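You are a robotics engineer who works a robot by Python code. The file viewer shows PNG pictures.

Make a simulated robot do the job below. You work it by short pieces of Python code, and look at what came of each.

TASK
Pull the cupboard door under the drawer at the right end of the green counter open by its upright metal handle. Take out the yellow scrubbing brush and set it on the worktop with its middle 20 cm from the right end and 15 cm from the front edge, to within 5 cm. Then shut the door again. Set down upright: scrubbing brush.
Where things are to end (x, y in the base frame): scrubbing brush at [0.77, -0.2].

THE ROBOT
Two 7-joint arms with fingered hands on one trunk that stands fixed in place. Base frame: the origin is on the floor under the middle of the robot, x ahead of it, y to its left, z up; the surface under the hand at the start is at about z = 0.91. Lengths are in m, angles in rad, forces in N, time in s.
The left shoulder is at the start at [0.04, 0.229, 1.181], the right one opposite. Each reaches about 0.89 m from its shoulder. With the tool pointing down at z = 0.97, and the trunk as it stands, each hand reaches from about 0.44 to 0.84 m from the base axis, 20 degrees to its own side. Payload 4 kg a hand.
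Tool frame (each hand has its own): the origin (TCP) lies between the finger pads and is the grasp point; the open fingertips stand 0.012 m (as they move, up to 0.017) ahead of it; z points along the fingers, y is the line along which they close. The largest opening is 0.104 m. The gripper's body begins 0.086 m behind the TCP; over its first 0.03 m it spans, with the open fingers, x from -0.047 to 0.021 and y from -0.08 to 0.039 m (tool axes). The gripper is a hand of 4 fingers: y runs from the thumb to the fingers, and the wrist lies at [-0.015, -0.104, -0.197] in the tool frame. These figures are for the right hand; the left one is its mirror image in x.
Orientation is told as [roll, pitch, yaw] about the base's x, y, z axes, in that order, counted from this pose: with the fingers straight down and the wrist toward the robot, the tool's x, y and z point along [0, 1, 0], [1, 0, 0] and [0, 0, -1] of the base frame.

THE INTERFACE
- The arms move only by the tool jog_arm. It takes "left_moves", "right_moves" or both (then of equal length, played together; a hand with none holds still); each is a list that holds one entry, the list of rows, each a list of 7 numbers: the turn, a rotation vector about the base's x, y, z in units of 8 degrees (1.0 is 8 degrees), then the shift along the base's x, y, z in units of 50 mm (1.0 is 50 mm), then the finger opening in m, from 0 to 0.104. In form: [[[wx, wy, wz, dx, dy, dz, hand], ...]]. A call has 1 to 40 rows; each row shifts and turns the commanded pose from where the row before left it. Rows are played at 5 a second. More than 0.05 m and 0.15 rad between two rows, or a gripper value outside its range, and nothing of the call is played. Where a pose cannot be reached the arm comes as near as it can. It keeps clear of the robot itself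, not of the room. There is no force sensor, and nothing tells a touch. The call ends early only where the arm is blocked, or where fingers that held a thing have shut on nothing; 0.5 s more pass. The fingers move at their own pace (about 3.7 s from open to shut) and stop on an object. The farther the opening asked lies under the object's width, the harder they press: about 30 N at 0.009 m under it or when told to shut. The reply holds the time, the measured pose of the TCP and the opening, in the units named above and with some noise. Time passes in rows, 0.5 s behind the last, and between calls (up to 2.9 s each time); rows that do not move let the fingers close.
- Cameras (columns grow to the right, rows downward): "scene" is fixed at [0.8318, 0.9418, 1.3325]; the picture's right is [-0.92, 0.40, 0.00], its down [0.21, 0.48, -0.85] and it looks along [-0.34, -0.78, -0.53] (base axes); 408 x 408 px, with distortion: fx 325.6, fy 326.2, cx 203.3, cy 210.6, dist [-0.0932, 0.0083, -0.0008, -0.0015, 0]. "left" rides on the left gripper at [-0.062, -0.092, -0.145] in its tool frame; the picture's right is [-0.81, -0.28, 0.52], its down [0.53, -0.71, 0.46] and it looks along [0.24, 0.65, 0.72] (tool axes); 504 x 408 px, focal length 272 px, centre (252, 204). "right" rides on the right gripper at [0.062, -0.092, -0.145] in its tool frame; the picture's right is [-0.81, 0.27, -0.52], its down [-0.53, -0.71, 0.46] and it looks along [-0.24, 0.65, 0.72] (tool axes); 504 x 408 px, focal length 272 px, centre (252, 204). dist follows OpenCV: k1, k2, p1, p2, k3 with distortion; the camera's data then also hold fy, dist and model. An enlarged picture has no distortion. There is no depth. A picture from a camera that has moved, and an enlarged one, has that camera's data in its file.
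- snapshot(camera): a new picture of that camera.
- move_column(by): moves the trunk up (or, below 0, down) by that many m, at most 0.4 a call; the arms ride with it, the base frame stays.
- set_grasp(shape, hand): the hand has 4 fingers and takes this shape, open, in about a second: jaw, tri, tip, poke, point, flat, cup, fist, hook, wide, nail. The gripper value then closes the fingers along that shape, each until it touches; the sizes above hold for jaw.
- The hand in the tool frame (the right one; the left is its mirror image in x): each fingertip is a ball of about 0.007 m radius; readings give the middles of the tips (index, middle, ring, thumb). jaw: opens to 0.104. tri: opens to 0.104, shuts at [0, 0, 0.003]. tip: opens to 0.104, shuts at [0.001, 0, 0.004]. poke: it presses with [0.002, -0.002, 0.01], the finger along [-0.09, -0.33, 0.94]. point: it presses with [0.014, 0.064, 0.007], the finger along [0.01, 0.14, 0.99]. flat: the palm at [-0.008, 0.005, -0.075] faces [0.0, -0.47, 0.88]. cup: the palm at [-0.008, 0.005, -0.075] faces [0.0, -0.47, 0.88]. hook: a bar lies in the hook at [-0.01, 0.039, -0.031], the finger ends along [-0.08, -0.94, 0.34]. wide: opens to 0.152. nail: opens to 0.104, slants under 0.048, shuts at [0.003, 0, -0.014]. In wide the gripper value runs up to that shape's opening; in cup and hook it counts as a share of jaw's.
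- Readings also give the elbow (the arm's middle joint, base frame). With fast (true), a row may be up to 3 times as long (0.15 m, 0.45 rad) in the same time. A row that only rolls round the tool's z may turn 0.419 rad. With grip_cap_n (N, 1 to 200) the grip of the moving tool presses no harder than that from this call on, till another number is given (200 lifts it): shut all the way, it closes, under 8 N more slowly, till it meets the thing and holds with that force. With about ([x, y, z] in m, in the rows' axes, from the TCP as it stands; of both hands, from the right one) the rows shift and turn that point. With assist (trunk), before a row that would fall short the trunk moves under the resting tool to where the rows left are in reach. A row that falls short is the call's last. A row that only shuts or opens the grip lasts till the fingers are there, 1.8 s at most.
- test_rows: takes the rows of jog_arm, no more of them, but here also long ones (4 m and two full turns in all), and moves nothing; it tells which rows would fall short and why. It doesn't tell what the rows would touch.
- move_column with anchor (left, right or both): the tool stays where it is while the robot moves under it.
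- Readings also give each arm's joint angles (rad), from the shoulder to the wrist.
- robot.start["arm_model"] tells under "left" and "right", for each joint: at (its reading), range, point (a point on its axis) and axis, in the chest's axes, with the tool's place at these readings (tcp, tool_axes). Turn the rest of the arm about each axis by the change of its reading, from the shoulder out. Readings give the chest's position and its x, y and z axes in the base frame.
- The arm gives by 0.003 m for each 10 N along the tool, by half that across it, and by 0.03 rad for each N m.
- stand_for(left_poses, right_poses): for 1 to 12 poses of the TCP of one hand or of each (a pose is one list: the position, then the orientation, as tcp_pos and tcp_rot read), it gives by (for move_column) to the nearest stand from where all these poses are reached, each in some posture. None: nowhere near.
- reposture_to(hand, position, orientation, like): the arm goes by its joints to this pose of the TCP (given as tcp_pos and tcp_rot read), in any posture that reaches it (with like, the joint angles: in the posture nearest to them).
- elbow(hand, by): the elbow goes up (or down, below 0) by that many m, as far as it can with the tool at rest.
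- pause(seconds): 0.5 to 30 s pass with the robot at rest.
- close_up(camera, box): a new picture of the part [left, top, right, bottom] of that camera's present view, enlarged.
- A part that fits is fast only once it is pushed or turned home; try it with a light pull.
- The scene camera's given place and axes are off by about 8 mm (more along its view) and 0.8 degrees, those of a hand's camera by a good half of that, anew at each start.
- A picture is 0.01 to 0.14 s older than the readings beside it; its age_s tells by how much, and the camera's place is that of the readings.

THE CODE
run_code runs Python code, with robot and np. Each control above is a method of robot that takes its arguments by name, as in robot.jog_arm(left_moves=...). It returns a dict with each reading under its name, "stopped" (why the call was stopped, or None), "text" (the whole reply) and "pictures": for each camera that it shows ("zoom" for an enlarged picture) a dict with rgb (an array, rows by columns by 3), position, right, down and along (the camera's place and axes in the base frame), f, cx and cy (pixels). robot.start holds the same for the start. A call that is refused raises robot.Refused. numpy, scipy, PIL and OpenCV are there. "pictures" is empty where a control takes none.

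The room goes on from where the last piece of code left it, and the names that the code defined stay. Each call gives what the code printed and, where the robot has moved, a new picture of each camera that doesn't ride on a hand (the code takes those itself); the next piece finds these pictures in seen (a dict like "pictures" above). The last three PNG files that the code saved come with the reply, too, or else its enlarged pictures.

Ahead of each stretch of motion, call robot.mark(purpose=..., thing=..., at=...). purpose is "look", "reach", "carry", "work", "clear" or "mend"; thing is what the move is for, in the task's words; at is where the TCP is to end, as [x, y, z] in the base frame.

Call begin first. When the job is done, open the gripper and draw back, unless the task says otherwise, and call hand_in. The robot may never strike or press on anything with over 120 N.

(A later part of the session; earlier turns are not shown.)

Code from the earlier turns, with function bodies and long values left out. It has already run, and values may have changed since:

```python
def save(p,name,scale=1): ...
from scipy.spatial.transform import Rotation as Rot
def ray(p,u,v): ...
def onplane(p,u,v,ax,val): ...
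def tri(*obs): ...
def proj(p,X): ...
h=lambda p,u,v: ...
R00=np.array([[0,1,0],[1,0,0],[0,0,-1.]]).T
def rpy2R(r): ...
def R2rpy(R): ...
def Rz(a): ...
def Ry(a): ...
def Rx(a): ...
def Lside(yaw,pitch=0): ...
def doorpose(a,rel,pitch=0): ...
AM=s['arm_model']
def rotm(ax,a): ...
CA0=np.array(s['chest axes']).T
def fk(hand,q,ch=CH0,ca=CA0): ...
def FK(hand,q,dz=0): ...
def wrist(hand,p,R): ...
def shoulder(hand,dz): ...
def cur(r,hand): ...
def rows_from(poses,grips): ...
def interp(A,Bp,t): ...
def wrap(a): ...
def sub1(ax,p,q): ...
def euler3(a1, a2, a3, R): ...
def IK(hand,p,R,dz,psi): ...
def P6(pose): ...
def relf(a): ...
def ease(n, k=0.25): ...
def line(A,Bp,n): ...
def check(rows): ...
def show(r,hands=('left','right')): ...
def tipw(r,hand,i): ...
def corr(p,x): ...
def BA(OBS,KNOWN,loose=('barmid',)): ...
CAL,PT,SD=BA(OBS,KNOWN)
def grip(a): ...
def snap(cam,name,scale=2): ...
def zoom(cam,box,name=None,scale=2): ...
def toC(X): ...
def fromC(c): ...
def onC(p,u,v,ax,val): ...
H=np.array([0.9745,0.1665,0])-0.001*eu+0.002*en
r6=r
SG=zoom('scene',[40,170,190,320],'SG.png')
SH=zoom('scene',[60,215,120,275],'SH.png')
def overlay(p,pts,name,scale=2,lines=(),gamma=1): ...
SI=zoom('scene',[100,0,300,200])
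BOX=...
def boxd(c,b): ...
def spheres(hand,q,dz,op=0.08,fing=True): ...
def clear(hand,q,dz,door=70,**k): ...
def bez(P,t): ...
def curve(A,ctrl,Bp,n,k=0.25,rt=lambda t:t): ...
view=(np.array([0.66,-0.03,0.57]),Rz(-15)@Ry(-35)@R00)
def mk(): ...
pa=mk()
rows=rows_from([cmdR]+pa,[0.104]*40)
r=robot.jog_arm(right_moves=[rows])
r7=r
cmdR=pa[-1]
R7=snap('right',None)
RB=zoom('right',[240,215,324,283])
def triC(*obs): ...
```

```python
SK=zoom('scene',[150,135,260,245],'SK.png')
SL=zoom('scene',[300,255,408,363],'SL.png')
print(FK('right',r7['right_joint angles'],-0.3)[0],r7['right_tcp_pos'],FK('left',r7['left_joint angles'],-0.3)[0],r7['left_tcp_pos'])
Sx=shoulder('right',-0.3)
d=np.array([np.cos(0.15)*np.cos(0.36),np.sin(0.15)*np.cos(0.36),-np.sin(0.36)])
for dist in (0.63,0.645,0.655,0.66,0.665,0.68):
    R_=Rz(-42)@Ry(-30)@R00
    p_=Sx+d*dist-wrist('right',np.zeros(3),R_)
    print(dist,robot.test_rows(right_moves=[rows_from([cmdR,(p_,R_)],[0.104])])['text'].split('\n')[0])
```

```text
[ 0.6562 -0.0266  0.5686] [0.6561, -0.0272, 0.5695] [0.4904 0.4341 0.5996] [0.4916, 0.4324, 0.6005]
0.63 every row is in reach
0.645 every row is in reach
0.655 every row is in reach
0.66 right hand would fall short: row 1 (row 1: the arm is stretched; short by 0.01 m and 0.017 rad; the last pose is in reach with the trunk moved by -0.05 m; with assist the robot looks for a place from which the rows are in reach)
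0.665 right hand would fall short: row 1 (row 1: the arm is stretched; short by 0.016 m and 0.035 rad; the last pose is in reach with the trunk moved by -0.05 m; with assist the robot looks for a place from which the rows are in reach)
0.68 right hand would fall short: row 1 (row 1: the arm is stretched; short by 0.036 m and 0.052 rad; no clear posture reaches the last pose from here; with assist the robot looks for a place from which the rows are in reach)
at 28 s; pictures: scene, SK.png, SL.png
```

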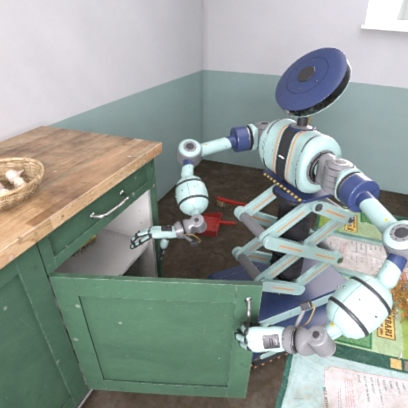

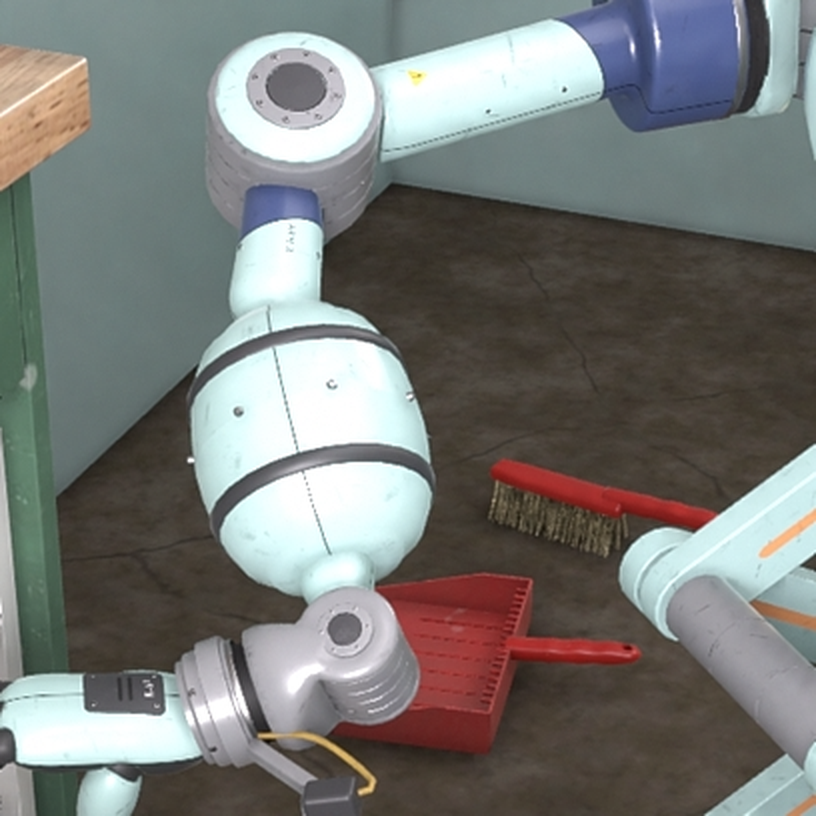

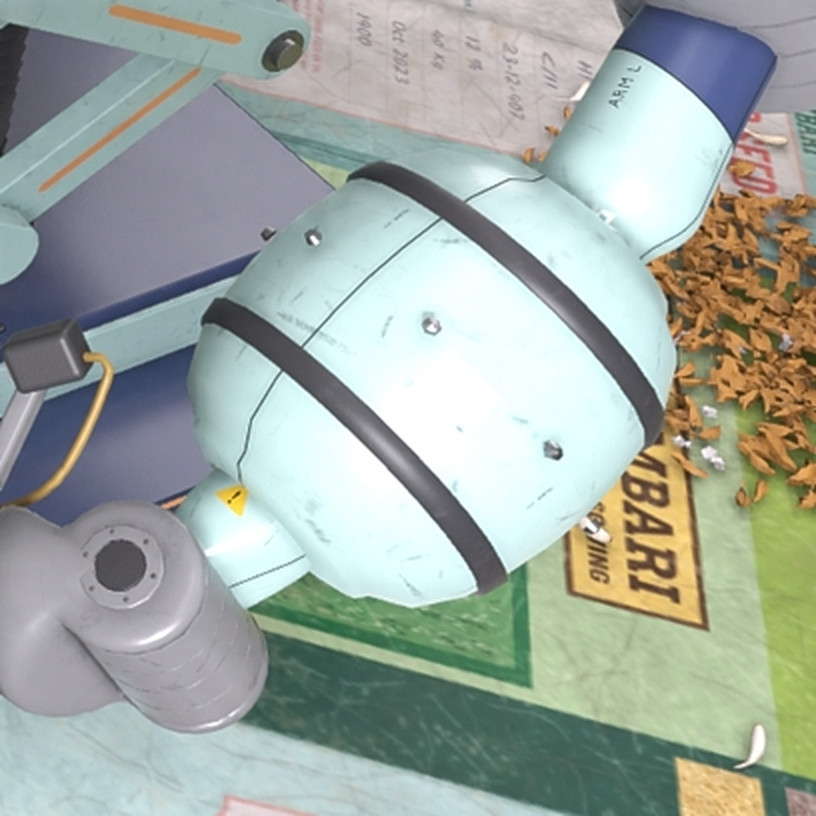

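```python
def FKa(hand,q,dz):
    p_,R_,pts,axs=fk(hand,q);o=np.array([0,0,dz])
    return CA0@(p_+o),CA0@R_,(pts+o)@CA0.T,axs@CA0.T
def sil(p,hand,q,pix):
    _,_,pt,ax=FKa(hand,q,-0.3);W=pt[5];fa=pt[4]-W;fa/=np.linalg.norm(fa);a6=ax[5];b=np.cross(fa,a6)
    for u,v in pix:
        o,d=ray(corr(p,CAL),u/2,v/2)
        nrm=np.cross(d,fa);nrm/=np.linalg.norm(nrm);rr=(o-W)@nrm
        if rr<0: nrm=-nrm;rr=-rr
        t=np.linalg.lstsq(np.c_[d,-fa],W-o,rcond=None)[0]
        print((u,v),'along',round(t[1],3),'r',round(rr,4),'angle from a6',round(np.degrees(np.arctan2(nrm@b,nrm@a6))))
print('SK');sil(SK,'right',r7['right_joint angles'],[(225,328),(190,400),(193,455),(212,530),(245,578),(365,308),(402,352),(424,420),(436,480),(420,545),(302,580),(372,572)])
print('SL');sil(SL,'left',r7['left_joint angles'],[(352,172),(270,240),(205,310),(188,390),(658,440),(585,520),(505,585),(415,607),(675,370),(440,150)])
print('SI');sil(SI,'right',r6['right_joint angles'],[(244,212),(262,255),(285,290),(365,138),(387,183),(400,228)])
```

```text
SK
(225, 328) along 0.205 r 0.0304 angle from a6 97
(190, 400) along 0.165 r 0.0568 angle from a6 99
(193, 455) along 0.133 r 0.0614 angle from a6 99
(212, 530) along 0.088 r 0.06 angle from a6 99
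(245, 578) along 0.057 r 0.0488 angle from a6 98
(365, 308) along 0.196 r 0.045 angle from a6 -87
(402, 352) along 0.164 r 0.0581 angle from a6 -87
(424, 420) along 0.121 r 0.0601 angle from a6 -87
(436, 480) along 0.086 r 0.0581 angle from a6 -87
(420, 545) along 0.052 r 0.0418 angle from a6 -86
(302, 580) along 0.049 r 0.0208 angle from a6 97
(372, 572) along 0.045 r 0.0148 angle from a6 -85
SL
(352, 172) along 0.153 r 0.0593 angle from a6 123
(270, 240) along 0.116 r 0.0611 angle from a6 123
(205, 310) along 0.082 r 0.0588 angle from a6 123
(188, 390) along 0.058 r 0.0441 angle from a6 122
(658, 440) along 0.155 r 0.0595 angle from a6 -65
(585, 520) along 0.12 r 0.0617 angle from a6 -65
(505, 585) along 0.086 r 0.0596 angle from a6 -65
(415, 607) along 0.061 r 0.0472 angle from a6 -64
(675, 370) along 0.176 r 0.0488 angle from a6 -64
(440, 150) along 0.18 r 0.0456 angle from a6 122
SI
(244, 212) along 0.074 r 0.0564 angle from a6 110
(262, 255) along 0.117 r 0.0615 angle from a6 109
(285, 290) along 0.16 r 0.0596 angle from a6 109
(365, 138) along 0.075 r 0.0584 angle from a6 -64
(387, 183) along 0.121 r 0.0599 angle from a6 -63
(400, 228) along 0.167 r 0.0545 angle from a6 -64
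at 28 s; pictures: none, as the robot has not moved
```

```python
from scipy.optimize import minimize
def armspheres(q,dz):
    p,R,pt,ax=FKa('right',q,dz);S,E,F,W=pt[1],pt[3],pt[4],pt[5]
    fa=(F-W)/np.linalg.norm(F-W);ha=(pt[6]-W)/np.linalg.norm(pt[6]-W)
    o=[('elbow',E,0.07),('fa',F,0.03)]+[('ball',W+t*fa,0.064) for t in (0.10,0.115,0.13,0.145)]
    o+=[('wrist',W+t*ax[5],0.032) for t in (-0.025,0,0.025)]+[('flange',W+t*ha,0.038) for t in (0.04,0.075)]
    T=lambda x,y,z:p+R@np.array([x,y,z])
    o+=[('cam',T(0.066,-0.1,-0.153),0.022),('palm',T(-0.012,-0.03,-0.105),0.035),('palm2',T(-0.012,0.005,-0.078),0.033)]
    return p,R,pt,o
def armgaps(o):
    return np.array([[boxd(toC(X),BOX[b])-rad for b in ('side','wall','shelf','drawer')] for _,X,rad in o])
def psi_of(pt):
    S,E,W=pt[1],pt[3],pt[5];n=(W-S)/np.linalg.norm(W-S);return -np.degrees(sub1(n,np.array([0,0,-1.]),E-S))
DZ=-0.385
tipm=np.array([-0.011,0.059,0.004])
rg=np.array(AM['right']['range'])
for psi in (90,45,0,-45,-90):
  for ut in (0.12,):
    q0=[x for x in IK('right',fromC([0.14,-0.2,0.48]),Rz(-45)@Ry(-35)@R00,DZ,psi)][0][1]
    def f(q):
        p,R,pt,o=armspheres(q,DZ);return toC(p+R@tipm)
    def cons(q):
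        p,R,pt,o=armspheres(q,DZ);return np.r_[armgaps(o).ravel()-0.005,0.655-np.linalg.norm(pt[5]-pt[1])]
    def eqs(q):
        p,R,pt,o=armspheres(q,DZ);c=toC(p+R@tipm);return np.array([c[0]-ut,c[2]-0.483,(psi_of(pt)-psi)/500,R[2,0]])
    sol=minimize(lambda q:f(q)[1],q0,method='SLSQP',constraints=[{'type':'ineq','fun':cons},{'type':'eq','fun':eqs}],options={'maxiter':200,'ftol':1e-8})
    p,R,pt,o=armspheres(sol.x,DZ)
    print(psi,sol.success,'tip',f(sol.x),'W',toC(pt[5]),np.linalg.norm(pt[5]-pt[1]),'q',np.round(sol.x,2),'rpy',np.degrees(R2rpy(R)))
```

```text
90 True tip [ 0.12   -0.2307  0.483 ] W [0.1353 0.0253 0.5213] 0.6550000000024325 q [ 1.17  0.08 -1.65  0.49 -0.05 -1.26  1.95] rpy [  0.0002 -42.4529 -49.5771]
45 True tip [ 0.12   -0.2427  0.483 ] W [0.1313 0.0117 0.5317] 0.6549999999986783 q [ 1.01  0.05 -0.85  0.49 -0.7  -1.15  1.72] rpy [  0.0001 -40.0986 -48.7092]
0 True tip [ 0.12  -0.263  0.483] W [ 0.1232 -0.0133  0.5527] 0.6549999999999997 q [ 0.97 -0.08 -0.06  0.49  1.87  0.92 -1.65] rpy [  0.0001 -35.3092 -46.8875]
-45 True tip [ 0.12   -0.2797  0.483 ] W [ 0.111  -0.0322  0.5598] 0.654999999999995 q [ 1.04 -0.22  0.73  0.49  1.16  0.65 -1.72] rpy [  0.0001 -33.6576 -44.0964]
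-90 True tip [ 0.12  -0.287  0.483] W [ 0.1031 -0.0389  0.5565] 0.6548042657392247 q [ 1.21 -0.28  1.55  0.5   0.12  0.48 -1.41] rpy [  0.0001 -34.4325 -42.2826]
at 28 s; pictures: none, as the robot has not moved
```

```python
robot.mark(purpose='reach',thing='yellow scrubbing brush',at=[0.656,-0.027,0.485])
r=robot.move_column(by=-0.085,anchor='left');show(r);print(r['trunk travel left (down, up)'])
R8a=snap('right',None);overlay(R8a,[],'R8a.png',gamma=0.7)
r=robot.set_grasp(shape='flat',hand='right');show(r,['right']);r8=r
R8=snap('right',None);overlay(R8,[],'R8.png',gamma=0.7)
```

```text
t 29.4 stopped None
left [0.4915, 0.4325, 0.6007] [-0.96, -0.008, -0.091] 0.0006 [1.773, 1.504, -2.075, 1.471, -0.307, 0.894, 2.697] [0.0909, 0.5715, 0.796] 
    [[-0.0052, 0.0035, 0.0028], [0.01, 0.0086, 0.0021], [0.0268, 0.0058, -0.0001], [0.0005, -0.0047, 0.0022]]
right [0.6575, -0.028, 0.4865] [-0.001, -0.611, -0.263] 0.1037 [1.517, 0.126, -2.133, 1.525, -2.864, 1.506, -0.995] [0.3847, -0.2484, 0.7643] 
    [[0.006, 0.0585, 0.0033], [-0.0098, 0.0595, 0.0034], [-0.0281, 0.0592, -0.0001], [0.0003, -0.0596, 0.0022]]
[0.0128, -0.0043, 0.8005]
[-0.002, 0.505]
t 30.3 stopped None
right [0.6574, -0.0279, 0.486] [-0.001, -0.611, -0.261] 0.0001 [1.515, 0.126, -2.133, 1.525, -2.864, 1.504, -0.993] [0.3847, -0.2484, 0.7643] 
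    [[0.011, 0.0936, -0.0208], [-0.0103, 0.102, -0.0149], [-0.032, 0.0943, -0.0206], [0.0491, 0.0514, -0.0437]]
[0.0127, -0.0043, 0.8005]
at 30 s; pictures: scene, R8a.png, R8.png
```

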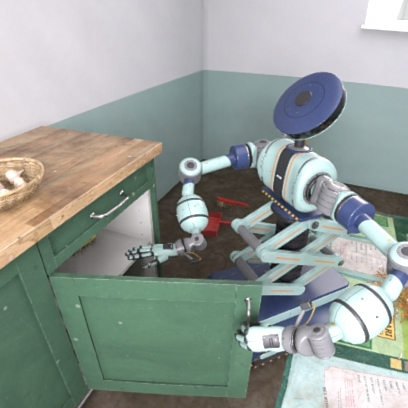

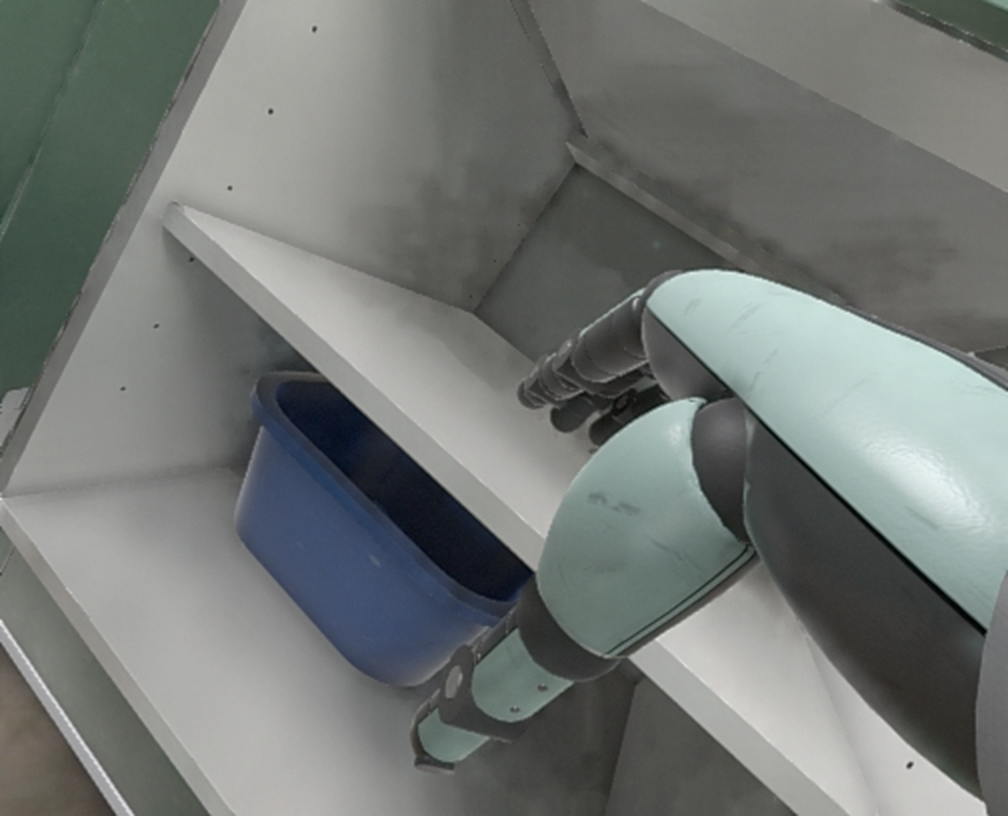

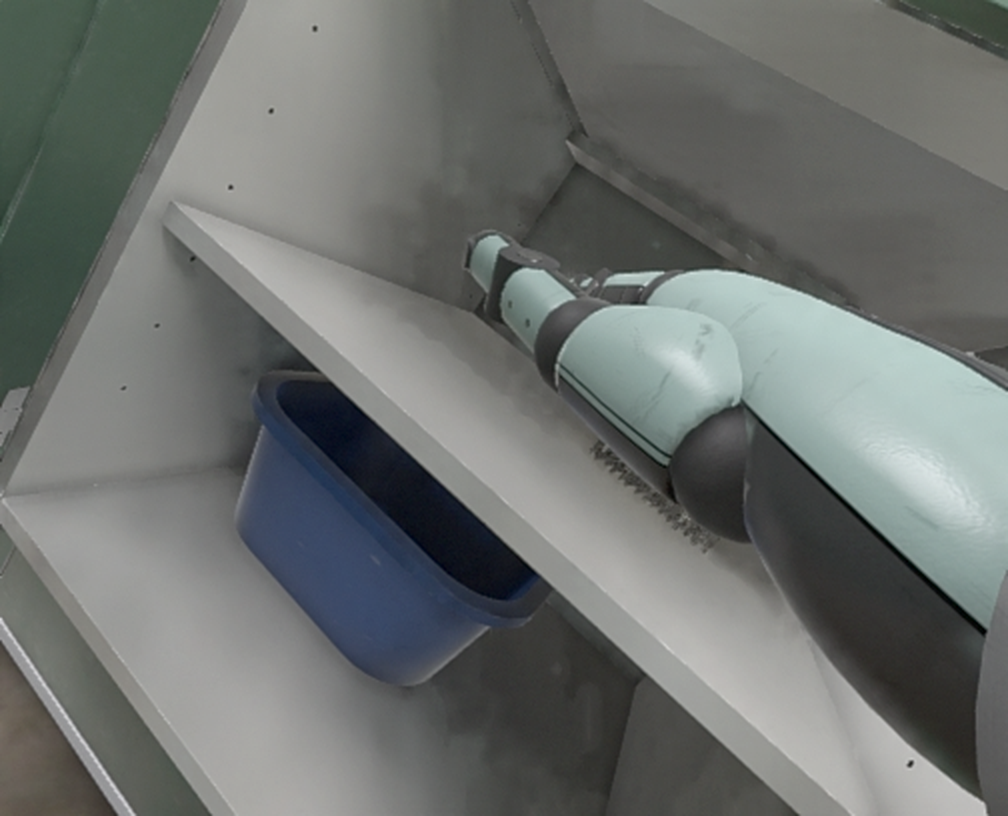

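```python
DZ=-0.383
print(FK('right',r8['right_joint angles'],DZ)[0],r8['right_tcp_pos'],psi_of(FK('right',r8['right_joint angles'],DZ)[2]))
TIP=np.array([-0.0103,0.102,-0.0149])
def tippose(c,yaw,pitch,roll=0):
    R_=Rz(yaw)@Ry(pitch)@Rx(roll)@R00;return fromC(c)-R_@TIP,R_
def simik(hand,q,poses,dz):
    q=np.array(q,float);out=[];rg=np.array(AM[hand]['range'])
    for p_,R_ in poses:
        for it in range(12):
            p,R,pt,ax=FKa(hand,q,dz)
            e=np.r_[p_-p,Rot.from_matrix(R_@R.T).as_rotvec()*0.3]
            J=np.r_[np.cross(ax,p-pt).T,ax.T*0.3]
            free=np.ones(7)
            for _ in range(2):
                Jf=J*free;dq=Jf.T@np.linalg.solve(Jf@Jf.T+1e-5*np.eye(6),e)
                free=free*~(((q>=rg[:,1])&(dq>0))|((q<=rg[:,0])&(dq<0)))
            q=np.clip(q+dq*min(1,0.1/max(1e-9,np.abs(dq).max())),rg[:,0],rg[:,1])
            if np.linalg.norm(e)<1e-5:break
        out.append(q.copy())
    return out
print('model check',simik('right',r6['right_joint angles'],pa,-0.3)[-1],r7['right_joint angles'])
def report(q,dz):
    p,R,pt,o=armspheres(q,dz);g=armgaps(o);i,j=np.unravel_index(g.argmin(),g.shape)
    return 'q %s psi %.0f W %s d %.3f gap %.3f %s-%s'%(np.round(q,2),psi_of(pt),toC(pt[5]),np.linalg.norm(pt[5]-pt[1]),g.min(),o[i][0],('side','wall','shelf','drawer')[j])
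cmdR=cur(r8,'right')
entry=tippose([0.16,-0.18,0.55],-42,-30)
pa=curve(cmdR,[cmdR[0]+np.array([0.06,-0.04,0.05])],entry,11)
for q in simik('right',r8['right_joint angles'],pa,DZ): print(report(q,DZ))
rows=rows_from([cmdR]+pa,[0.104]*40);print(check(rows))
print(robot.test_rows(right_moves=[rows])['text'])
for psi in (90,45,0,-45,-70): print([report(x[1],DZ) for x in IK('right',*entry,DZ,psi) if x[1][5]>0][0])
```

```text
[ 0.6557 -0.0273  0.4837] [0.6574, -0.0279, 0.486] 112.86480594804881
model check [ 1.5202  0.132  -2.1291  1.5236 -2.8623  1.4981 -1.0005] [1.511, 0.129, -2.122, 1.529, -2.871, 1.511, -1.002]
q [ 1.52  0.13 -2.13  1.52 -2.85  1.5  -1.  ] psi 113 W [0.1121 0.2468 0.5904] d 0.522 gap 0.079 elbow-side
q [ 1.53  0.13 -2.11  1.49 -2.82  1.5  -1.02] psi 113 W [0.1188 0.238  0.5984] d 0.527 gap 0.079 elbow-side
q [ 1.54  0.14 -2.09  1.45 -2.79  1.48 -1.04] psi 113 W [0.1278 0.2215 0.609 ] d 0.535 gap 0.078 elbow-side
q [ 1.55  0.16 -2.08  1.4  -2.75  1.47 -1.06] psi 112 W [0.1346 0.2017 0.6165] d 0.544 gap 0.078 elbow-side
q [ 1.55  0.17 -2.07  1.35 -2.72  1.46 -1.07] psi 112 W [0.1387 0.1814 0.62  ] d 0.553 gap 0.070 ball-drawer
q [ 1.54  0.18 -2.06  1.3  -2.7   1.45 -1.08] psi 112 W [0.1408 0.161  0.6203] d 0.562 gap 0.057 ball-drawer
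q [ 1.53  0.2  -2.06  1.25 -2.68  1.44 -1.09] psi 112 W [0.1416 0.141  0.6181] d 0.571 gap 0.046 ball-drawer
q [ 1.51  0.2  -2.05  1.19 -2.66  1.43 -1.1 ] psi 112 W [0.1415 0.1212 0.6141] d 0.581 gap 0.034 ball-side
q [ 1.5   0.21 -2.05  1.14 -2.64  1.42 -1.11] psi 112 W [0.1408 0.1035 0.6092] d 0.589 gap 0.024 ball-side
q [ 1.49  0.21 -2.05  1.1  -2.63  1.41 -1.11] psi 112 W [0.1402 0.0928 0.6058] d 0.595 gap 0.018 ball-side
q [ 1.48  0.21 -2.05  1.09 -2.62  1.41 -1.11] psi 112 W [0.14   0.0893 0.6046] d 0.597 gap 0.016 ball-side
(np.float64(0.024830757364432573), np.float64(0.05794767139907099))
every row is in reach
right fingertips at the last pose, as now bent (base frame): [[0.806, -0.238, 0.551], [0.8, -0.26, 0.55], [0.778, -0.271, 0.552], [0.795, -0.178, 0.55]]
q [ 1.28  0.27 -1.65  1.09 -2.94  1.49 -1.32] psi 89 W [0.14   0.0892 0.6046] d 0.597 gap 0.015 ball-side
q [ 0.91  0.15 -0.88  1.09  2.71  1.44 -1.73] psi 44 W [0.14   0.0892 0.6046] d 0.597 gap 0.043 ball-side
q [ 0.72 -0.18 -0.19  1.09  2.13  1.16 -2.06] psi -1 W [0.1401 0.0892 0.6046] d 0.597 gap 0.079 palm2-shelf
q [ 0.79 -0.56  0.53  1.09  1.53  0.76 -2.18] psi -46 W [0.1401 0.0893 0.6046] d 0.597 gap 0.079 palm2-shelf
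q [ 0.97 -0.71  1.02  1.09  1.08  0.53 -2.09] psi -71 W [0.1401 0.0893 0.6046] d 0.597 gap 0.079 palm2-shelf
at 30 s; pictures: scene
```

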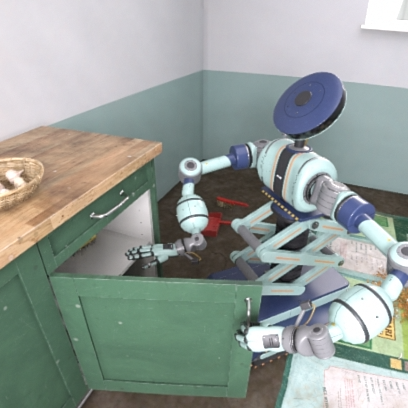

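```python
FT=np.array(r8['right_fingertips'])
def allgap(q,dz,ft=FT):
    p,R,pt,o=armspheres(q,dz)
    o=o+[('tip',p+R@t,0.009) for t in ft]
    best=(9,)
    for nm,X,rad in o:
        c=toC(X)
        for bn,b in BOX.items():
            d=boxd(c,b)-rad
            if d<best[0]: best=(round(float(d),3),nm,bn)
        d=boxd(toC(H+Rz(70)@(X-H)),([0,-0.02,0.15],[0.585,0,0.722]))-rad
        if d<best[0]: best=(round(float(d),3),nm,'door')
    return best
qa=np.array(r8['right_joint angles'])
def repo(qa,qb,n=11):
    pa_=FK('right',qa,DZ)[0];pb_=FK('right',qb,DZ)[0]
    for t in np.linspace(0,1,n):
        q=qa+(qb-qa)*t;p,R,pt=FK('right',q,DZ)
        d=pb_-pa_;tt=np.clip((p-pa_)@d/(d@d),0,1)
        print(round(t,1),'tcp',toC(p),'tip',toC(p+R@TIP),'dev %.2f'%np.linalg.norm(p-pa_-tt*d),'E',pt[3],allgap(q,DZ))
entry=tippose([0.15,-0.235,0.56],-43,-33)
for psi in (-45,):
    qb=[x for x in IK('right',*entry,DZ,psi) if x[1][5]<0][0][1];print(report(qb,DZ))
    repo(qa,qb)
for yaw in (0,20):
    R_=Rz(yaw)@Ry(-40)@R00;p_=fromC([0.15,0.07,0.61])-wrist('right',np.zeros(3),R_)
    qb=[x for x in IK('right',p_,R_,DZ,-25) if x[1][4]<0][0][1];print(report(qb,DZ))
    repo(qa,qb)
```

```text
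q [ 0.9  -0.45  0.63  0.91 -1.73 -0.69  1.08] psi -46 W [0.1347 0.037  0.6005] d 0.620 gap 0.057 wrist-drawer
0.0 tcp [0.2219 0.087  0.4837] tip [0.2509 0.017  0.5543] dev 0.00 E [ 0.3941 -0.2493  0.7566] (0.079, 'elbow', 'side')
0.1 tcp [0.3035 0.1894 0.5146] tip [0.3186 0.0923 0.5476] dev 0.13 E [ 0.3927 -0.2259  0.7433] (0.085, 'elbow', 'side')
0.2 tcp [0.3677 0.278  0.5906] tip [0.3803 0.177  0.571 ] dev 0.26 E [ 0.3895 -0.2047  0.7309] (0.087, 'tip', 'door')
0.3 tcp [0.4088 0.3279 0.7014] tip [0.4309 0.2535 0.6329] dev 0.37 E [ 0.3849 -0.186   0.719 ] (0.026, 'tip', 'door')
0.4 tcp [0.4241 0.3206 0.8232] tip [0.4641 0.2969 0.7306] dev 0.46 E [ 0.3791 -0.1695  0.707 ] (-0.006, 'tip', 'door')
0.5 tcp [0.4146 0.2517 0.9235] tip [0.4739 0.2837 0.8448] dev 0.51 E [ 0.3724 -0.1552  0.6944] (0.1, 'cam', 'top')
0.6 tcp [0.3839 0.1351 0.9708] tip [0.4563 0.2027 0.9406] dev 0.52 E [ 0.3644 -0.1426  0.6808] (0.034, 'cam', 'dh')
0.7 tcp [0.3372 0.0003 0.9443] tip [0.4105 0.0659 0.9769] dev 0.48 E [ 0.3549 -0.1311  0.6661] (-0.016, 'cam', 'dh')
0.8 tcp [ 0.2803 -0.1148  0.8415] tip [ 0.3392 -0.0887  0.9226] dev 0.37 E [ 0.3436 -0.1201  0.6501] (-0.054, 'palm2', 'drawer')
0.9 tcp [ 0.2185 -0.1749  0.6796] tip [ 0.249  -0.2063  0.7735] dev 0.20 E [ 0.3299 -0.109   0.6333] (-0.081, 'tip', 'drawer')
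1.0 tcp [ 0.1574 -0.1572  0.4919] tip [ 0.1501 -0.235   0.5599] dev 0.00 E [ 0.3135 -0.0973  0.6163] (0.057, 'wrist', 'drawer')
q [ 0.8  -0.37  0.23  0.97 -0.51 -0.38  0.08] psi -26 W [0.1497 0.0703 0.6099] d 0.612 gap 0.075 flange-drawer
0.0 tcp [0.2219 0.087  0.4837] tip [0.2509 0.017  0.5543] dev 0.00 E [ 0.3941 -0.2493  0.7566] (0.079, 'elbow', 'side')
0.1 tcp [0.2705 0.1867 0.473 ] tip [0.291  0.0896 0.5028] dev 0.11 E [ 0.3919 -0.2289  0.7386] (0.085, 'elbow', 'side')
0.2 tcp [0.316  0.2911 0.5061] tip [0.3312 0.1913 0.4832] dev 0.23 E [ 0.3879 -0.2101  0.7214] (0.093, 'elbow', 'side')
0.3 tcp [0.3554 0.3727 0.5857] tip [0.3703 0.2996 0.5138] dev 0.33 E [ 0.3822 -0.1931  0.7049] (0.06, 'tip', 'door')
0.4 tcp [0.3853 0.4036 0.6965] tip [0.4049 0.3815 0.5972] dev 0.41 E [ 0.3751 -0.1778  0.6888] (0.007, 'tip', 'door')
0.5 tcp [0.4029 0.3679 0.8073] tip [0.4312 0.4047 0.7146] dev 0.47 E [ 0.3667 -0.1642  0.6728] (-0.014, 'tip', 'door')
0.6 tcp [0.4064 0.271  0.8801] tip [0.4451 0.3519 0.8283] dev 0.47 E [ 0.3569 -0.152   0.6566] (0.074, 'tip', 'door')
0.7 tcp [0.3956 0.1403 0.8853] tip [0.4433 0.2319 0.8936] dev 0.42 E [ 0.3457 -0.1411  0.6402] (0.069, 'cam', 'dh')
0.8 tcp [0.3724 0.0172 0.8137] tip [0.4248 0.08   0.8773] dev 0.31 E [ 0.3327 -0.131   0.6234] (0.002, 'palm2', 'dh')
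0.9 tcp [ 0.3409 -0.0586  0.6818] tip [ 0.3913 -0.0528  0.7722] dev 0.16 E [ 0.3178 -0.1214  0.6065] (-0.07, 'tip', 'drawer')
1.0 tcp [ 0.3072 -0.0645  0.5259] tip [ 0.3486 -0.1201  0.6029] dev 0.00 E [ 0.3006 -0.1118  0.5897] (0.075, 'flange', 'drawer')
q [ 0.8  -0.37  0.23  0.97 -2.87  0.49  2.42] psi -26 W [0.1496 0.0703 0.6099] d 0.612 gap 0.079 flange-drawer
0.0 tcp [0.2219 0.087  0.4837] tip [0.2509 0.017  0.5543] dev 0.00 E [ 0.3941 -0.2493  0.7566] (0.079, 'elbow', 'side')
0.1 tcp [0.2935 0.1586 0.5208] tip [0.2931 0.0637 0.5622] dev 0.11 E [ 0.3919 -0.2289  0.7386] (0.085, 'elbow', 'side')
0.2 tcp [0.3478 0.2084 0.5776] tip [0.3299 0.1067 0.5696] dev 0.19 E [ 0.3879 -0.2101  0.7214] (0.093, 'elbow', 'side')
0.3 tcp [0.3844 0.2286 0.6406] tip [0.3643 0.1468 0.5803] dev 0.25 E [ 0.3822 -0.1931  0.7049] (0.105, 'elbow', 'side')
0.4 tcp [0.4049 0.2188 0.6952] tip [0.3971 0.1809 0.5991] dev 0.28 E [ 0.3751 -0.1778  0.6888] (0.079, 'tip', 'door')
0.5 tcp [0.4125 0.185  0.7289] tip [0.427  0.2013 0.6276] dev 0.28 E [ 0.3667 -0.1642  0.6728] (0.041, 'tip', 'door')
0.6 tcp [0.4103 0.1378 0.735 ] tip [0.4507 0.199  0.6618] dev 0.26 E [ 0.3569 -0.1521  0.6566] (0.022, 'tip', 'door')
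0.7 tcp [0.4013 0.0883 0.7129] tip [0.464  0.1677 0.6907] dev 0.22 E [ 0.3457 -0.1411  0.6402] (0.025, 'tip', 'door')
0.8 tcp [0.387  0.0456 0.6667] tip [0.4625 0.1089 0.699 ] dev 0.16 E [ 0.3327 -0.1311  0.6234] (0.043, 'wrist', 'dh')
0.9 tcp [0.3681 0.0147 0.6024] tip [0.4423 0.0331 0.6723] dev 0.08 E [ 0.3178 -0.1214  0.6065] (0.018, 'tip', 'drawer')
1.0 tcp [ 0.3437 -0.0027  0.5258] tip [ 0.4016 -0.0407  0.6028] dev 0.00 E [ 0.3006 -0.1118  0.5897] (0.079, 'flange', 'drawer')
at 30 s; pictures: none, as the robot has not moved
```

```python
def wpose(c,yaw,pitch,roll=0):
    R_=Rz(yaw)@Ry(pitch)@Rx(roll)@R00;return fromC(c)-wrist('right',np.zeros(3),R_),R_
PA=wpose([0.17,0.11,0.595],22,-25)
pa=line(cmdR,PA,9)
qs=simik('right',qa,pa,DZ)
for q in qs[::2]: print(report(q,DZ),allgap(q,DZ))
rows=rows_from([cmdR]+pa,[0.104]*40);print(check(rows))
print(robot.test_rows(right_moves=[rows])['text'])
for psi in (90,60,30,10,0):
    q=[x for x in IK('right',*PA,DZ,psi) if x[1][5]>0][0][1];print(report(q,DZ),allgap(q,DZ))
q0=[x for x in IK('right',*PA,DZ,10) if x[1][5]>0][0][1]
entry=wpose([0.125,0.015,0.595],-42,-38)
qb=[x for x in IK('right',*entry,DZ,-40) if x[1][5]<0][0][1];print(report(qb,DZ))
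repo(q0,qb)
deep=tippose([0.125,-0.29,0.485],-42,-26)
for q in simik('right',qb,line(entry,deep,5),DZ): print(report(q,DZ))
```

```text
q [ 1.52  0.13 -2.14  1.52 -2.86  1.47 -1.  ] psi 114 W [0.1105 0.2457 0.5878] d 0.522 gap 0.079 elbow-side (0.079, 'elbow', 'side')
q [ 1.57  0.12 -2.21  1.44 -2.86  1.22 -1.02] psi 119 W [0.119  0.2151 0.59  ] d 0.536 gap 0.078 elbow-side (0.077, 'elbow', 'top')
q [ 1.63  0.07 -2.33  1.3  -2.86  0.88 -1.  ] psi 129 W [0.1347 0.1744 0.5925] d 0.562 gap 0.076 ball-drawer (0.068, 'elbow', 'top')
q [ 1.53  0.1  -2.18  1.08 -2.86  0.56 -1.27] psi 120 W [0.1592 0.1279 0.5987] d 0.598 gap 0.051 ball-drawer (0.051, 'ball', 'drawer')
q [ 1.48  0.08 -2.13  0.95 -2.84  0.39 -1.39] psi 117 W [0.1695 0.1102 0.5949] d 0.615 gap 0.047 ball-drawer (0.047, 'ball', 'drawer')
(np.float64(0.018194053329790735), np.float64(0.09854141960247148))
right hand would fall short: row 7 (row 7: joint 3, 5 at its end (1 is at the shoulder); short by 0.006 m and 0.035 rad; another posture of the arm reaches the last pose; with assist the robot looks for a place from which the rows are in reach)
right fingertips at the last pose, as now bent (base frame): [[0.828, 0.071, 0.519], [0.845, 0.056, 0.517], [0.845, 0.032, 0.519], [0.769, 0.087, 0.522]]
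q [ 1.27  0.15 -1.66  0.95 -2.79  0.47 -1.93] psi 89 W [0.1695 0.1102 0.595 ] d 0.615 gap 0.043 ball-side (0.043, 'ball', 'side')
q [ 1.05  0.11 -1.16  0.95 -2.83  0.55 -2.41] psi 59 W [0.1695 0.1102 0.5949] d 0.615 gap 0.055 ball-side (0.055, 'ball', 'side')
q [ 0.87 -0.03 -0.68  0.95 -2.93  0.62 -2.84] psi 29 W [0.1695 0.1103 0.5949] d 0.615 gap 0.082 ball-side (0.071, 'tip', 'shelf')
q [ 0.79 -0.16 -0.37  0.95 -3.01  0.64 -3.12] psi 9 W [0.1696 0.1103 0.595 ] d 0.615 gap 0.092 palm2-shelf (0.071, 'tip', 'shelf')
q [ 0.77 -0.23 -0.22  0.95 -3.06  0.65  3.03] psi -1 W [0.1696 0.1103 0.595 ] d 0.615 gap 0.092 palm2-shelf (0.071, 'tip', 'shelf')
q [ 0.91 -0.37  0.57  0.86 -1.77 -0.65  1.18] psi -41 W [0.125  0.0155 0.5949] d 0.626 gap 0.053 ball-side
0.0 tcp [0.3395 0.0552 0.4603] tip [0.4149 0.0124 0.5169] dev 0.00 E [ 0.3087 -0.1659  0.5759] (0.071, 'tip', 'shelf')
0.1 tcp [0.3676 0.0568 0.5134] tip [ 0.4103 -0.0255  0.5596] dev 0.06 E [ 0.3112 -0.1613  0.5803] (0.095, 'tip', 'shelf')
0.2 tcp [0.38   0.0391 0.5759] tip [ 0.3962 -0.063   0.5839] dev 0.12 E [ 0.3135 -0.1567  0.5845] (0.054, 'tip', 'drawer')
0.3 tcp [0.3716 0.0019 0.6344] tip [ 0.3809 -0.0931  0.5942] dev 0.18 E [ 0.3154 -0.1522  0.5887] (0.026, 'cam', 'drawer')
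0.4 tcp [ 0.3431 -0.0485  0.6753] tip [ 0.3689 -0.1148  0.5999] dev 0.21 E [ 0.3171 -0.1478  0.5926] (-0.004, 'cam', 'drawer')
0.5 tcp [ 0.3008 -0.1023  0.6898] tip [ 0.3586 -0.1324  0.6092] dev 0.22 E [ 0.3186 -0.1433  0.5964] (0.035, 'flange', 'drawer')
0.6 tcp [ 0.2542 -0.1487  0.6766] tip [ 0.3436 -0.1527  0.6245] dev 0.19 E [ 0.3198 -0.1389  0.6   ] (0.035, 'palm', 'drawer')
0.7 tcp [ 0.2126 -0.1804  0.6418] tip [ 0.3161 -0.1802  0.6398] dev 0.15 E [ 0.3207 -0.1344  0.6035] (0.036, 'tip', 'drawer')
0.8 tcp [ 0.1817 -0.1953  0.5954] tip [ 0.2715 -0.2133  0.6439] dev 0.10 E [ 0.3213 -0.1298  0.6068] (0.034, 'tip', 'drawer')
0.9 tcp [ 0.1626 -0.1959  0.5474] tip [ 0.2117 -0.2437  0.6251] dev 0.05 E [ 0.3217 -0.1251  0.6099] (0.047, 'wrist', 'drawer')
1.0 tcp [ 0.1516 -0.1871  0.5037] tip [ 0.1454 -0.2587  0.5783] dev 0.00 E [ 0.3219 -0.1204  0.6129] (0.053, 'ball', 'side')
q [ 0.91 -0.37  0.59  0.84 -1.75 -0.65  1.16] psi -41 W [0.1228 0.0116 0.5913] d 0.628 gap 0.049 ball-side
q [ 0.93 -0.34  0.63  0.79 -1.72 -0.64  1.14] psi -42 W [0.1175 0.0015 0.5821] d 0.633 gap 0.038 ball-side
q [ 0.95 -0.31  0.66  0.73 -1.69 -0.64  1.13] psi -43 W [ 0.1124 -0.0093  0.5725] d 0.638 gap 0.027 ball-side
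q [ 0.97 -0.28  0.69  0.65 -1.67 -0.64  1.13] psi -44 W [ 0.1072 -0.0206  0.5625] d 0.645 gap 0.015 ball-side
q [ 0.98 -0.26  0.7   0.61 -1.66 -0.64  1.14] psi -44 W [ 0.1051 -0.0252  0.5584] d 0.648 gap 0.009 ball-side
at 30 s; pictures: scene
```

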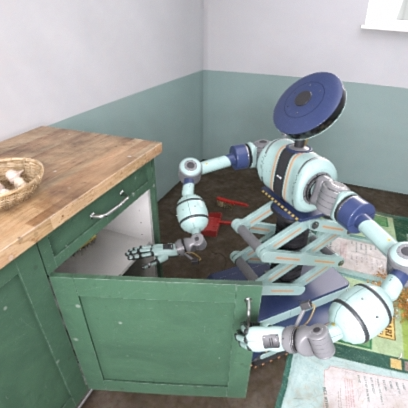

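```python
from scipy.interpolate import PchipInterpolator as PC
A7=np.array([0,0.6,0.8])
W0=toC(wrist('right',*cmdR))
def rollpath(kn,Ws,yaws,pitches,rolls,n=36):
    fW=PC(kn,np.array(Ws));fy=PC(kn,yaws);fp=PC(kn,pitches);fr=PC(kn,rolls);out=[]
    for t in ease(n,0.1):
        R_=Rz(float(fy(t)))@Ry(float(fp(t)))@R00@rotm(A7,np.radians(float(fr(t))))
        out.append((fromC(fW(t))-wrist('right',np.zeros(3),R_),R_))
    return out
kn=[0,0.25,0.5,0.75,1]
pa=rollpath(kn,[W0,[0.16,0.16,0.59],[0.185,0.105,0.585],[0.165,0.065,0.585],[0.135,0.025,0.59]],[-15,25,35,5,-42],[-35,-25,-45,-62,-38],[0,80,180,280,360])
qs=simik('right',qa,pa,DZ)
for q,P_ in list(zip(qs,pa))[1::2]: print(report(q,DZ),allgap(q,DZ),toC(P_[0]+P_[1]@TIP))
rows=rows_from([cmdR]+pa,[0.104]*40);print(check(rows))
print(robot.test_rows(right_moves=[rows])['text'])
```

```text
q [ 1.53  0.12 -2.14  1.5  -2.86  1.41 -0.93] psi 114 W [0.1139 0.2423 0.5879] d 0.525 gap 0.079 elbow-side (0.079, 'elbow', 'side') [0.2664 0.0161 0.5496]
q [ 1.55  0.1  -2.18  1.42 -2.86  1.14 -0.72] psi 117 W [0.126  0.2215 0.5889] d 0.541 gap 0.079 elbow-side (0.079, 'elbow', 'side') [0.3047 0.02   0.5306]
q [ 1.6   0.05 -2.28  1.32 -2.86  0.85 -0.37] psi 125 W [0.1393 0.1983 0.5896] d 0.559 gap 0.080 elbow-side (0.07, 'tip', 'shelf') [0.3389 0.0255 0.5109]
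q [ 1.65 -0.01 -2.4   1.22 -2.86  0.62  0.04] psi 134 W [0.1538 0.1764 0.5958] d 0.576 gap 0.086 ball-drawer (0.06, 'tip', 'shelf') [0.3609 0.0283 0.4927]
q [ 1.29  0.17 -1.73  1.13 -2.86  0.56 -0.38] psi 92 W [0.1605 0.1557 0.5926] d 0.591 gap 0.063 ball-side (0.055, 'tip', 'shelf') [0.372  0.0266 0.4746]
q [ 1.08  0.13 -1.32  1.04 -2.85  0.49 -0.45] psi 67 W [0.1686 0.1438 0.5893] d 0.603 gap 0.069 ball-side (0.053, 'tip', 'shelf') [0.3836 0.0256 0.464 ]
q [ 1.02  0.07 -1.14  0.94 -2.81  0.36 -0.28] psi 56 W [0.1766 0.1298 0.5877] d 0.616 gap 0.073 ball-side (0.059, 'tip', 'shelf') [0.4026 0.0316 0.4646]
q [ 0.99  0.02 -0.98  0.85 -2.68  0.22 -0.13] psi 47 W [0.1824 0.117  0.5861] d 0.626 gap 0.065 cam-drawer (0.065, 'cam', 'drawer') [0.4235 0.0436 0.4749]
q [ 1.   -0.   -0.94  0.78 -2.43  0.1   0.02] psi 45 W [0.1846 0.1052 0.5853] d 0.633 gap 0.073 ball-side (0.073, 'ball', 'side') [0.4392 0.0566 0.4919]
q [ 0.98 -0.02 -0.84  0.75 -2.24  0.03  0.18] psi 39 W [0.1826 0.0944 0.5853] d 0.636 gap 0.070 ball-side (0.07, 'ball', 'side') [0.447  0.0549 0.5189]
q [ 0.92 -0.08 -0.59  0.75 -2.13 -0.03  0.28] psi 25 W [0.1777 0.0845 0.5852] d 0.636 gap 0.075 ball-side (0.075, 'ball', 'side') [0.4463 0.0298 0.5581]
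q [ 0.89 -0.12 -0.4   0.76 -2.   -0.12  0.4 ] psi 14 W [0.1713 0.0752 0.5851] d 0.635 gap 0.066 cam-shelf (0.066, 'cam', 'shelf') [ 0.4323 -0.0118  0.5992]
q [ 0.87 -0.14 -0.3   0.77 -1.87 -0.23  0.57] psi 8 W [0.1648 0.0657 0.585 ] d 0.635 gap 0.063 palm2-drawer (0.046, 'tip', 'drawer') [ 0.4061 -0.0593  0.6303]
q [ 0.86 -0.16 -0.19  0.78 -1.76 -0.32  0.72] psi 2 W [0.1586 0.0559 0.5853] d 0.634 gap 0.061 palm2-drawer (0.036, 'tip', 'drawer') [ 0.3704 -0.1102  0.6439]
q [ 0.85 -0.2  -0.05  0.79 -1.65 -0.43  0.83] psi -6 W [0.1516 0.0461 0.5864] d 0.633 gap 0.062 ball-side (0.045, 'tip', 'drawer') [ 0.3193 -0.1657  0.6402]
q [ 0.85 -0.23  0.09  0.8  -1.56 -0.59  0.98] psi -14 W [0.144  0.0364 0.5879] d 0.632 gap 0.058 ball-side (0.058, 'ball', 'side') [ 0.2503 -0.2159  0.6183]
q [ 0.86 -0.26  0.2   0.82 -1.51 -0.75  1.15] psi -20 W [0.1372 0.0282 0.5894] d 0.630 gap 0.053 ball-side (0.053, 'ball', 'side') [ 0.1803 -0.2439  0.5865]
q [ 0.86 -0.27  0.24  0.82 -1.49 -0.81  1.21] psi -22 W [0.1349 0.0255 0.59  ] d 0.630 gap 0.052 ball-side (0.052, 'ball', 'side') [ 0.1553 -0.2487  0.5733]
(np.float64(0.027080189084981846), np.float64(0.23665257932671754))
right hand would fall short: row 9, 10 (row 9: joint 5 at its end (1 is at the shoulder); short by 0.011 m and 0.192 rad; another posture of the arm reaches the last pose; with assist the robot looks for a place from which the rows are in reach)
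right fingertips at the last pose, as now bent (base frame): [[0.851, -0.29, 0.573], [0.845, -0.313, 0.573], [0.823, -0.323, 0.574], [0.841, -0.231, 0.565]]
at 30 s; pictures: scene
```

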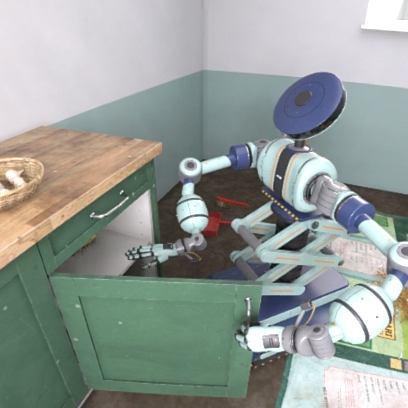

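```python
def armq(Wc,psi):
    P_=wpose(Wc,0,-30)
    o=[x[1] for x in IK('right',*P_,DZ,psi) if abs(x[1][1])<1.5]
    return o[0][:4]
def jointpath(kn,Ws,q5s,q6s,endR,n=36,its=5):
    ts=ease(n,0.12);psis=113+(-25-113)*ts
    for it in range(its):
        endP=wpose(Ws[-1],*endR)
        qe=[x[1] for x in IK('right',*endP,DZ,psis[-1]) if x[1][5]<0 and abs(x[1][1])<1.5][0]
        fW=PC(kn,np.array(Ws));f5=PC(kn,[qa[4],*q5s,qe[4]]);f6=PC(kn,[qa[5],*q6s,qe[5]])
        out=[]
        for t,ps in zip(ts,psis):
            q=np.r_[armq(fW(t),ps),f5(t),f6(t),qa[6]+(qe[6]-qa[6])*t]
            p_,R_,_=FK('right',q,DZ);U,_,Vt=np.linalg.svd(R_);out.append((p_,U@Vt))
        out[-1]=endP
        qs=simik('right',qa,out,DZ)
        psis=np.array([psi_of(FK('right',q,DZ)[2])+0.7 for q in qs])
    return out,qs
kn=[0,0.3,0.58,0.8,1]
pa,qs=jointpath(kn,[W0,[0.165,0.155,0.595],[0.19,0.10,0.585],[0.165,0.06,0.585],[0.135,0.02,0.595]],[-2.45,-2.1,-1.8],[0.65,0.0,-0.4],(-42,-38))
for q,P_ in list(zip(qs,pa))[1::2]: print(report(q,DZ),allgap(q,DZ),toC(P_[0]+P_[1]@TIP))
rows=rows_from([cmdR]+pa,[0.104]*40);print(check(rows))
print(robot.test_rows(right_moves=[rows])['text'])
```

```text
q [ 1.49  0.14 -2.09  1.5  -2.84  1.46 -0.95] psi 110 W [0.113  0.244  0.5884] d 0.524 gap 0.080 elbow-side (0.08, 'elbow', 'side') [0.25   0.01   0.5397]
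q [ 1.43  0.17 -1.99  1.44 -2.77  1.32 -0.86] psi 104 W [0.1227 0.2281 0.5904] d 0.536 gap 0.084 elbow-side (0.054, 'tip', 'shelf') [0.2535 0.0035 0.4992]
q [ 1.34  0.2  -1.84  1.36 -2.69  1.14 -0.72] psi 96 W [0.1359 0.2066 0.5926] d 0.552 gap 0.085 ball-side (0.034, 'tip', 'shelf') [0.2653 0.0094 0.4502]
q [ 1.26  0.2  -1.69  1.27 -2.6   0.96 -0.58] psi 88 W [0.1476 0.1867 0.594 ] d 0.568 gap 0.077 ball-side (0.053, 'tip', 'shelf') [0.2854 0.0283 0.4156]
q [ 1.19  0.18 -1.55  1.18 -2.52  0.78 -0.44] psi 80 W [0.1577 0.1687 0.5947] d 0.583 gap 0.072 ball-side (0.072, 'ball', 'side') [0.313  0.0543 0.3981]
q [ 1.12  0.15 -1.4   1.09 -2.43  0.62 -0.3 ] psi 71 W [0.1659 0.1528 0.5949] d 0.596 gap 0.070 ball-side (0.07, 'ball', 'side') [0.3458 0.0811 0.3989]
q [ 1.06  0.11 -1.24  1.   -2.35  0.46 -0.16] psi 63 W [0.1737 0.139  0.5932] d 0.608 gap 0.071 ball-side (0.071, 'ball', 'side') [0.3812 0.1019 0.4158]
q [ 1.01  0.05 -1.08  0.91 -2.28  0.31 -0.02] psi 53 W [0.181  0.1267 0.5901] d 0.620 gap 0.076 ball-side (0.076, 'ball', 'side') [0.4152 0.1101 0.4459]
q [ 0.98 -0.02 -0.91  0.81 -2.2   0.17  0.12] psi 43 W [0.1867 0.1151 0.5869] d 0.630 gap 0.081 ball-side (0.065, 'tip', 'door') [0.4427 0.1012 0.4861]
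q [ 0.96 -0.08 -0.73  0.73 -2.11  0.04  0.24] psi 32 W [0.1895 0.1036 0.585 ] d 0.638 gap 0.086 ball-side (0.062, 'tip', 'door') [0.4578 0.0735 0.5304]
q [ 0.97 -0.09 -0.68  0.69 -2.   -0.09  0.37] psi 30 W [0.1878 0.0919 0.5849] d 0.642 gap 0.079 cam-shelf (0.074, 'tip', 'door') [0.4577 0.0399 0.5666]
q [ 0.96 -0.07 -0.65  0.7  -1.91 -0.21  0.51] psi 29 W [0.1808 0.0806 0.585 ] d 0.641 gap 0.070 cam-shelf (0.07, 'cam', 'shelf') [0.4452 0.005  0.6021]
q [ 0.93 -0.06 -0.57  0.73 -1.83 -0.32  0.66] psi 24 W [0.1715 0.0693 0.585 ] d 0.638 gap 0.057 palm2-drawer (0.04, 'tip', 'drawer') [ 0.419  -0.0399  0.6369]
q [ 0.91 -0.07 -0.45  0.75 -1.74 -0.45  0.81] psi 18 W [0.1626 0.0575 0.5851] d 0.637 gap 0.048 palm2-drawer (0.018, 'tip', 'drawer') [ 0.3763 -0.0988  0.6614]
q [ 0.88 -0.1  -0.29  0.77 -1.62 -0.58  0.95] psi 9 W [0.1538 0.0451 0.587 ] d 0.635 gap 0.050 palm2-drawer (0.019, 'tip', 'drawer') [ 0.3126 -0.1657  0.666 ]
q [ 0.87 -0.14 -0.11  0.79 -1.48 -0.73  1.09] psi -1 W [0.1442 0.0324 0.5908] d 0.633 gap 0.046 ball-side (0.046, 'ball', 'side') [ 0.2318 -0.2244  0.638 ]
q [ 0.86 -0.18  0.03  0.81 -1.37 -0.84  1.19] psi -9 W [0.1371 0.0234 0.5939] d 0.631 gap 0.042 ball-side (0.042, 'ball', 'side') [ 0.1733 -0.2497  0.5962]
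q [ 0.86 -0.19  0.07  0.81 -1.34 -0.88  1.22] psi -11 W [0.1349 0.0205 0.595 ] d 0.631 gap 0.041 ball-side (0.041, 'ball', 'side') [ 0.1553 -0.2537  0.5783]
(np.float64(0.03228345358428033), np.float64(0.25075479318166666))
every row is in reach
right fingertips at the last pose, as now bent (base frame): [[0.855, -0.294, 0.578], [0.848, -0.316, 0.578], [0.827, -0.327, 0.579], [0.844, -0.235, 0.569]]
at 30 s; pictures: scene
```

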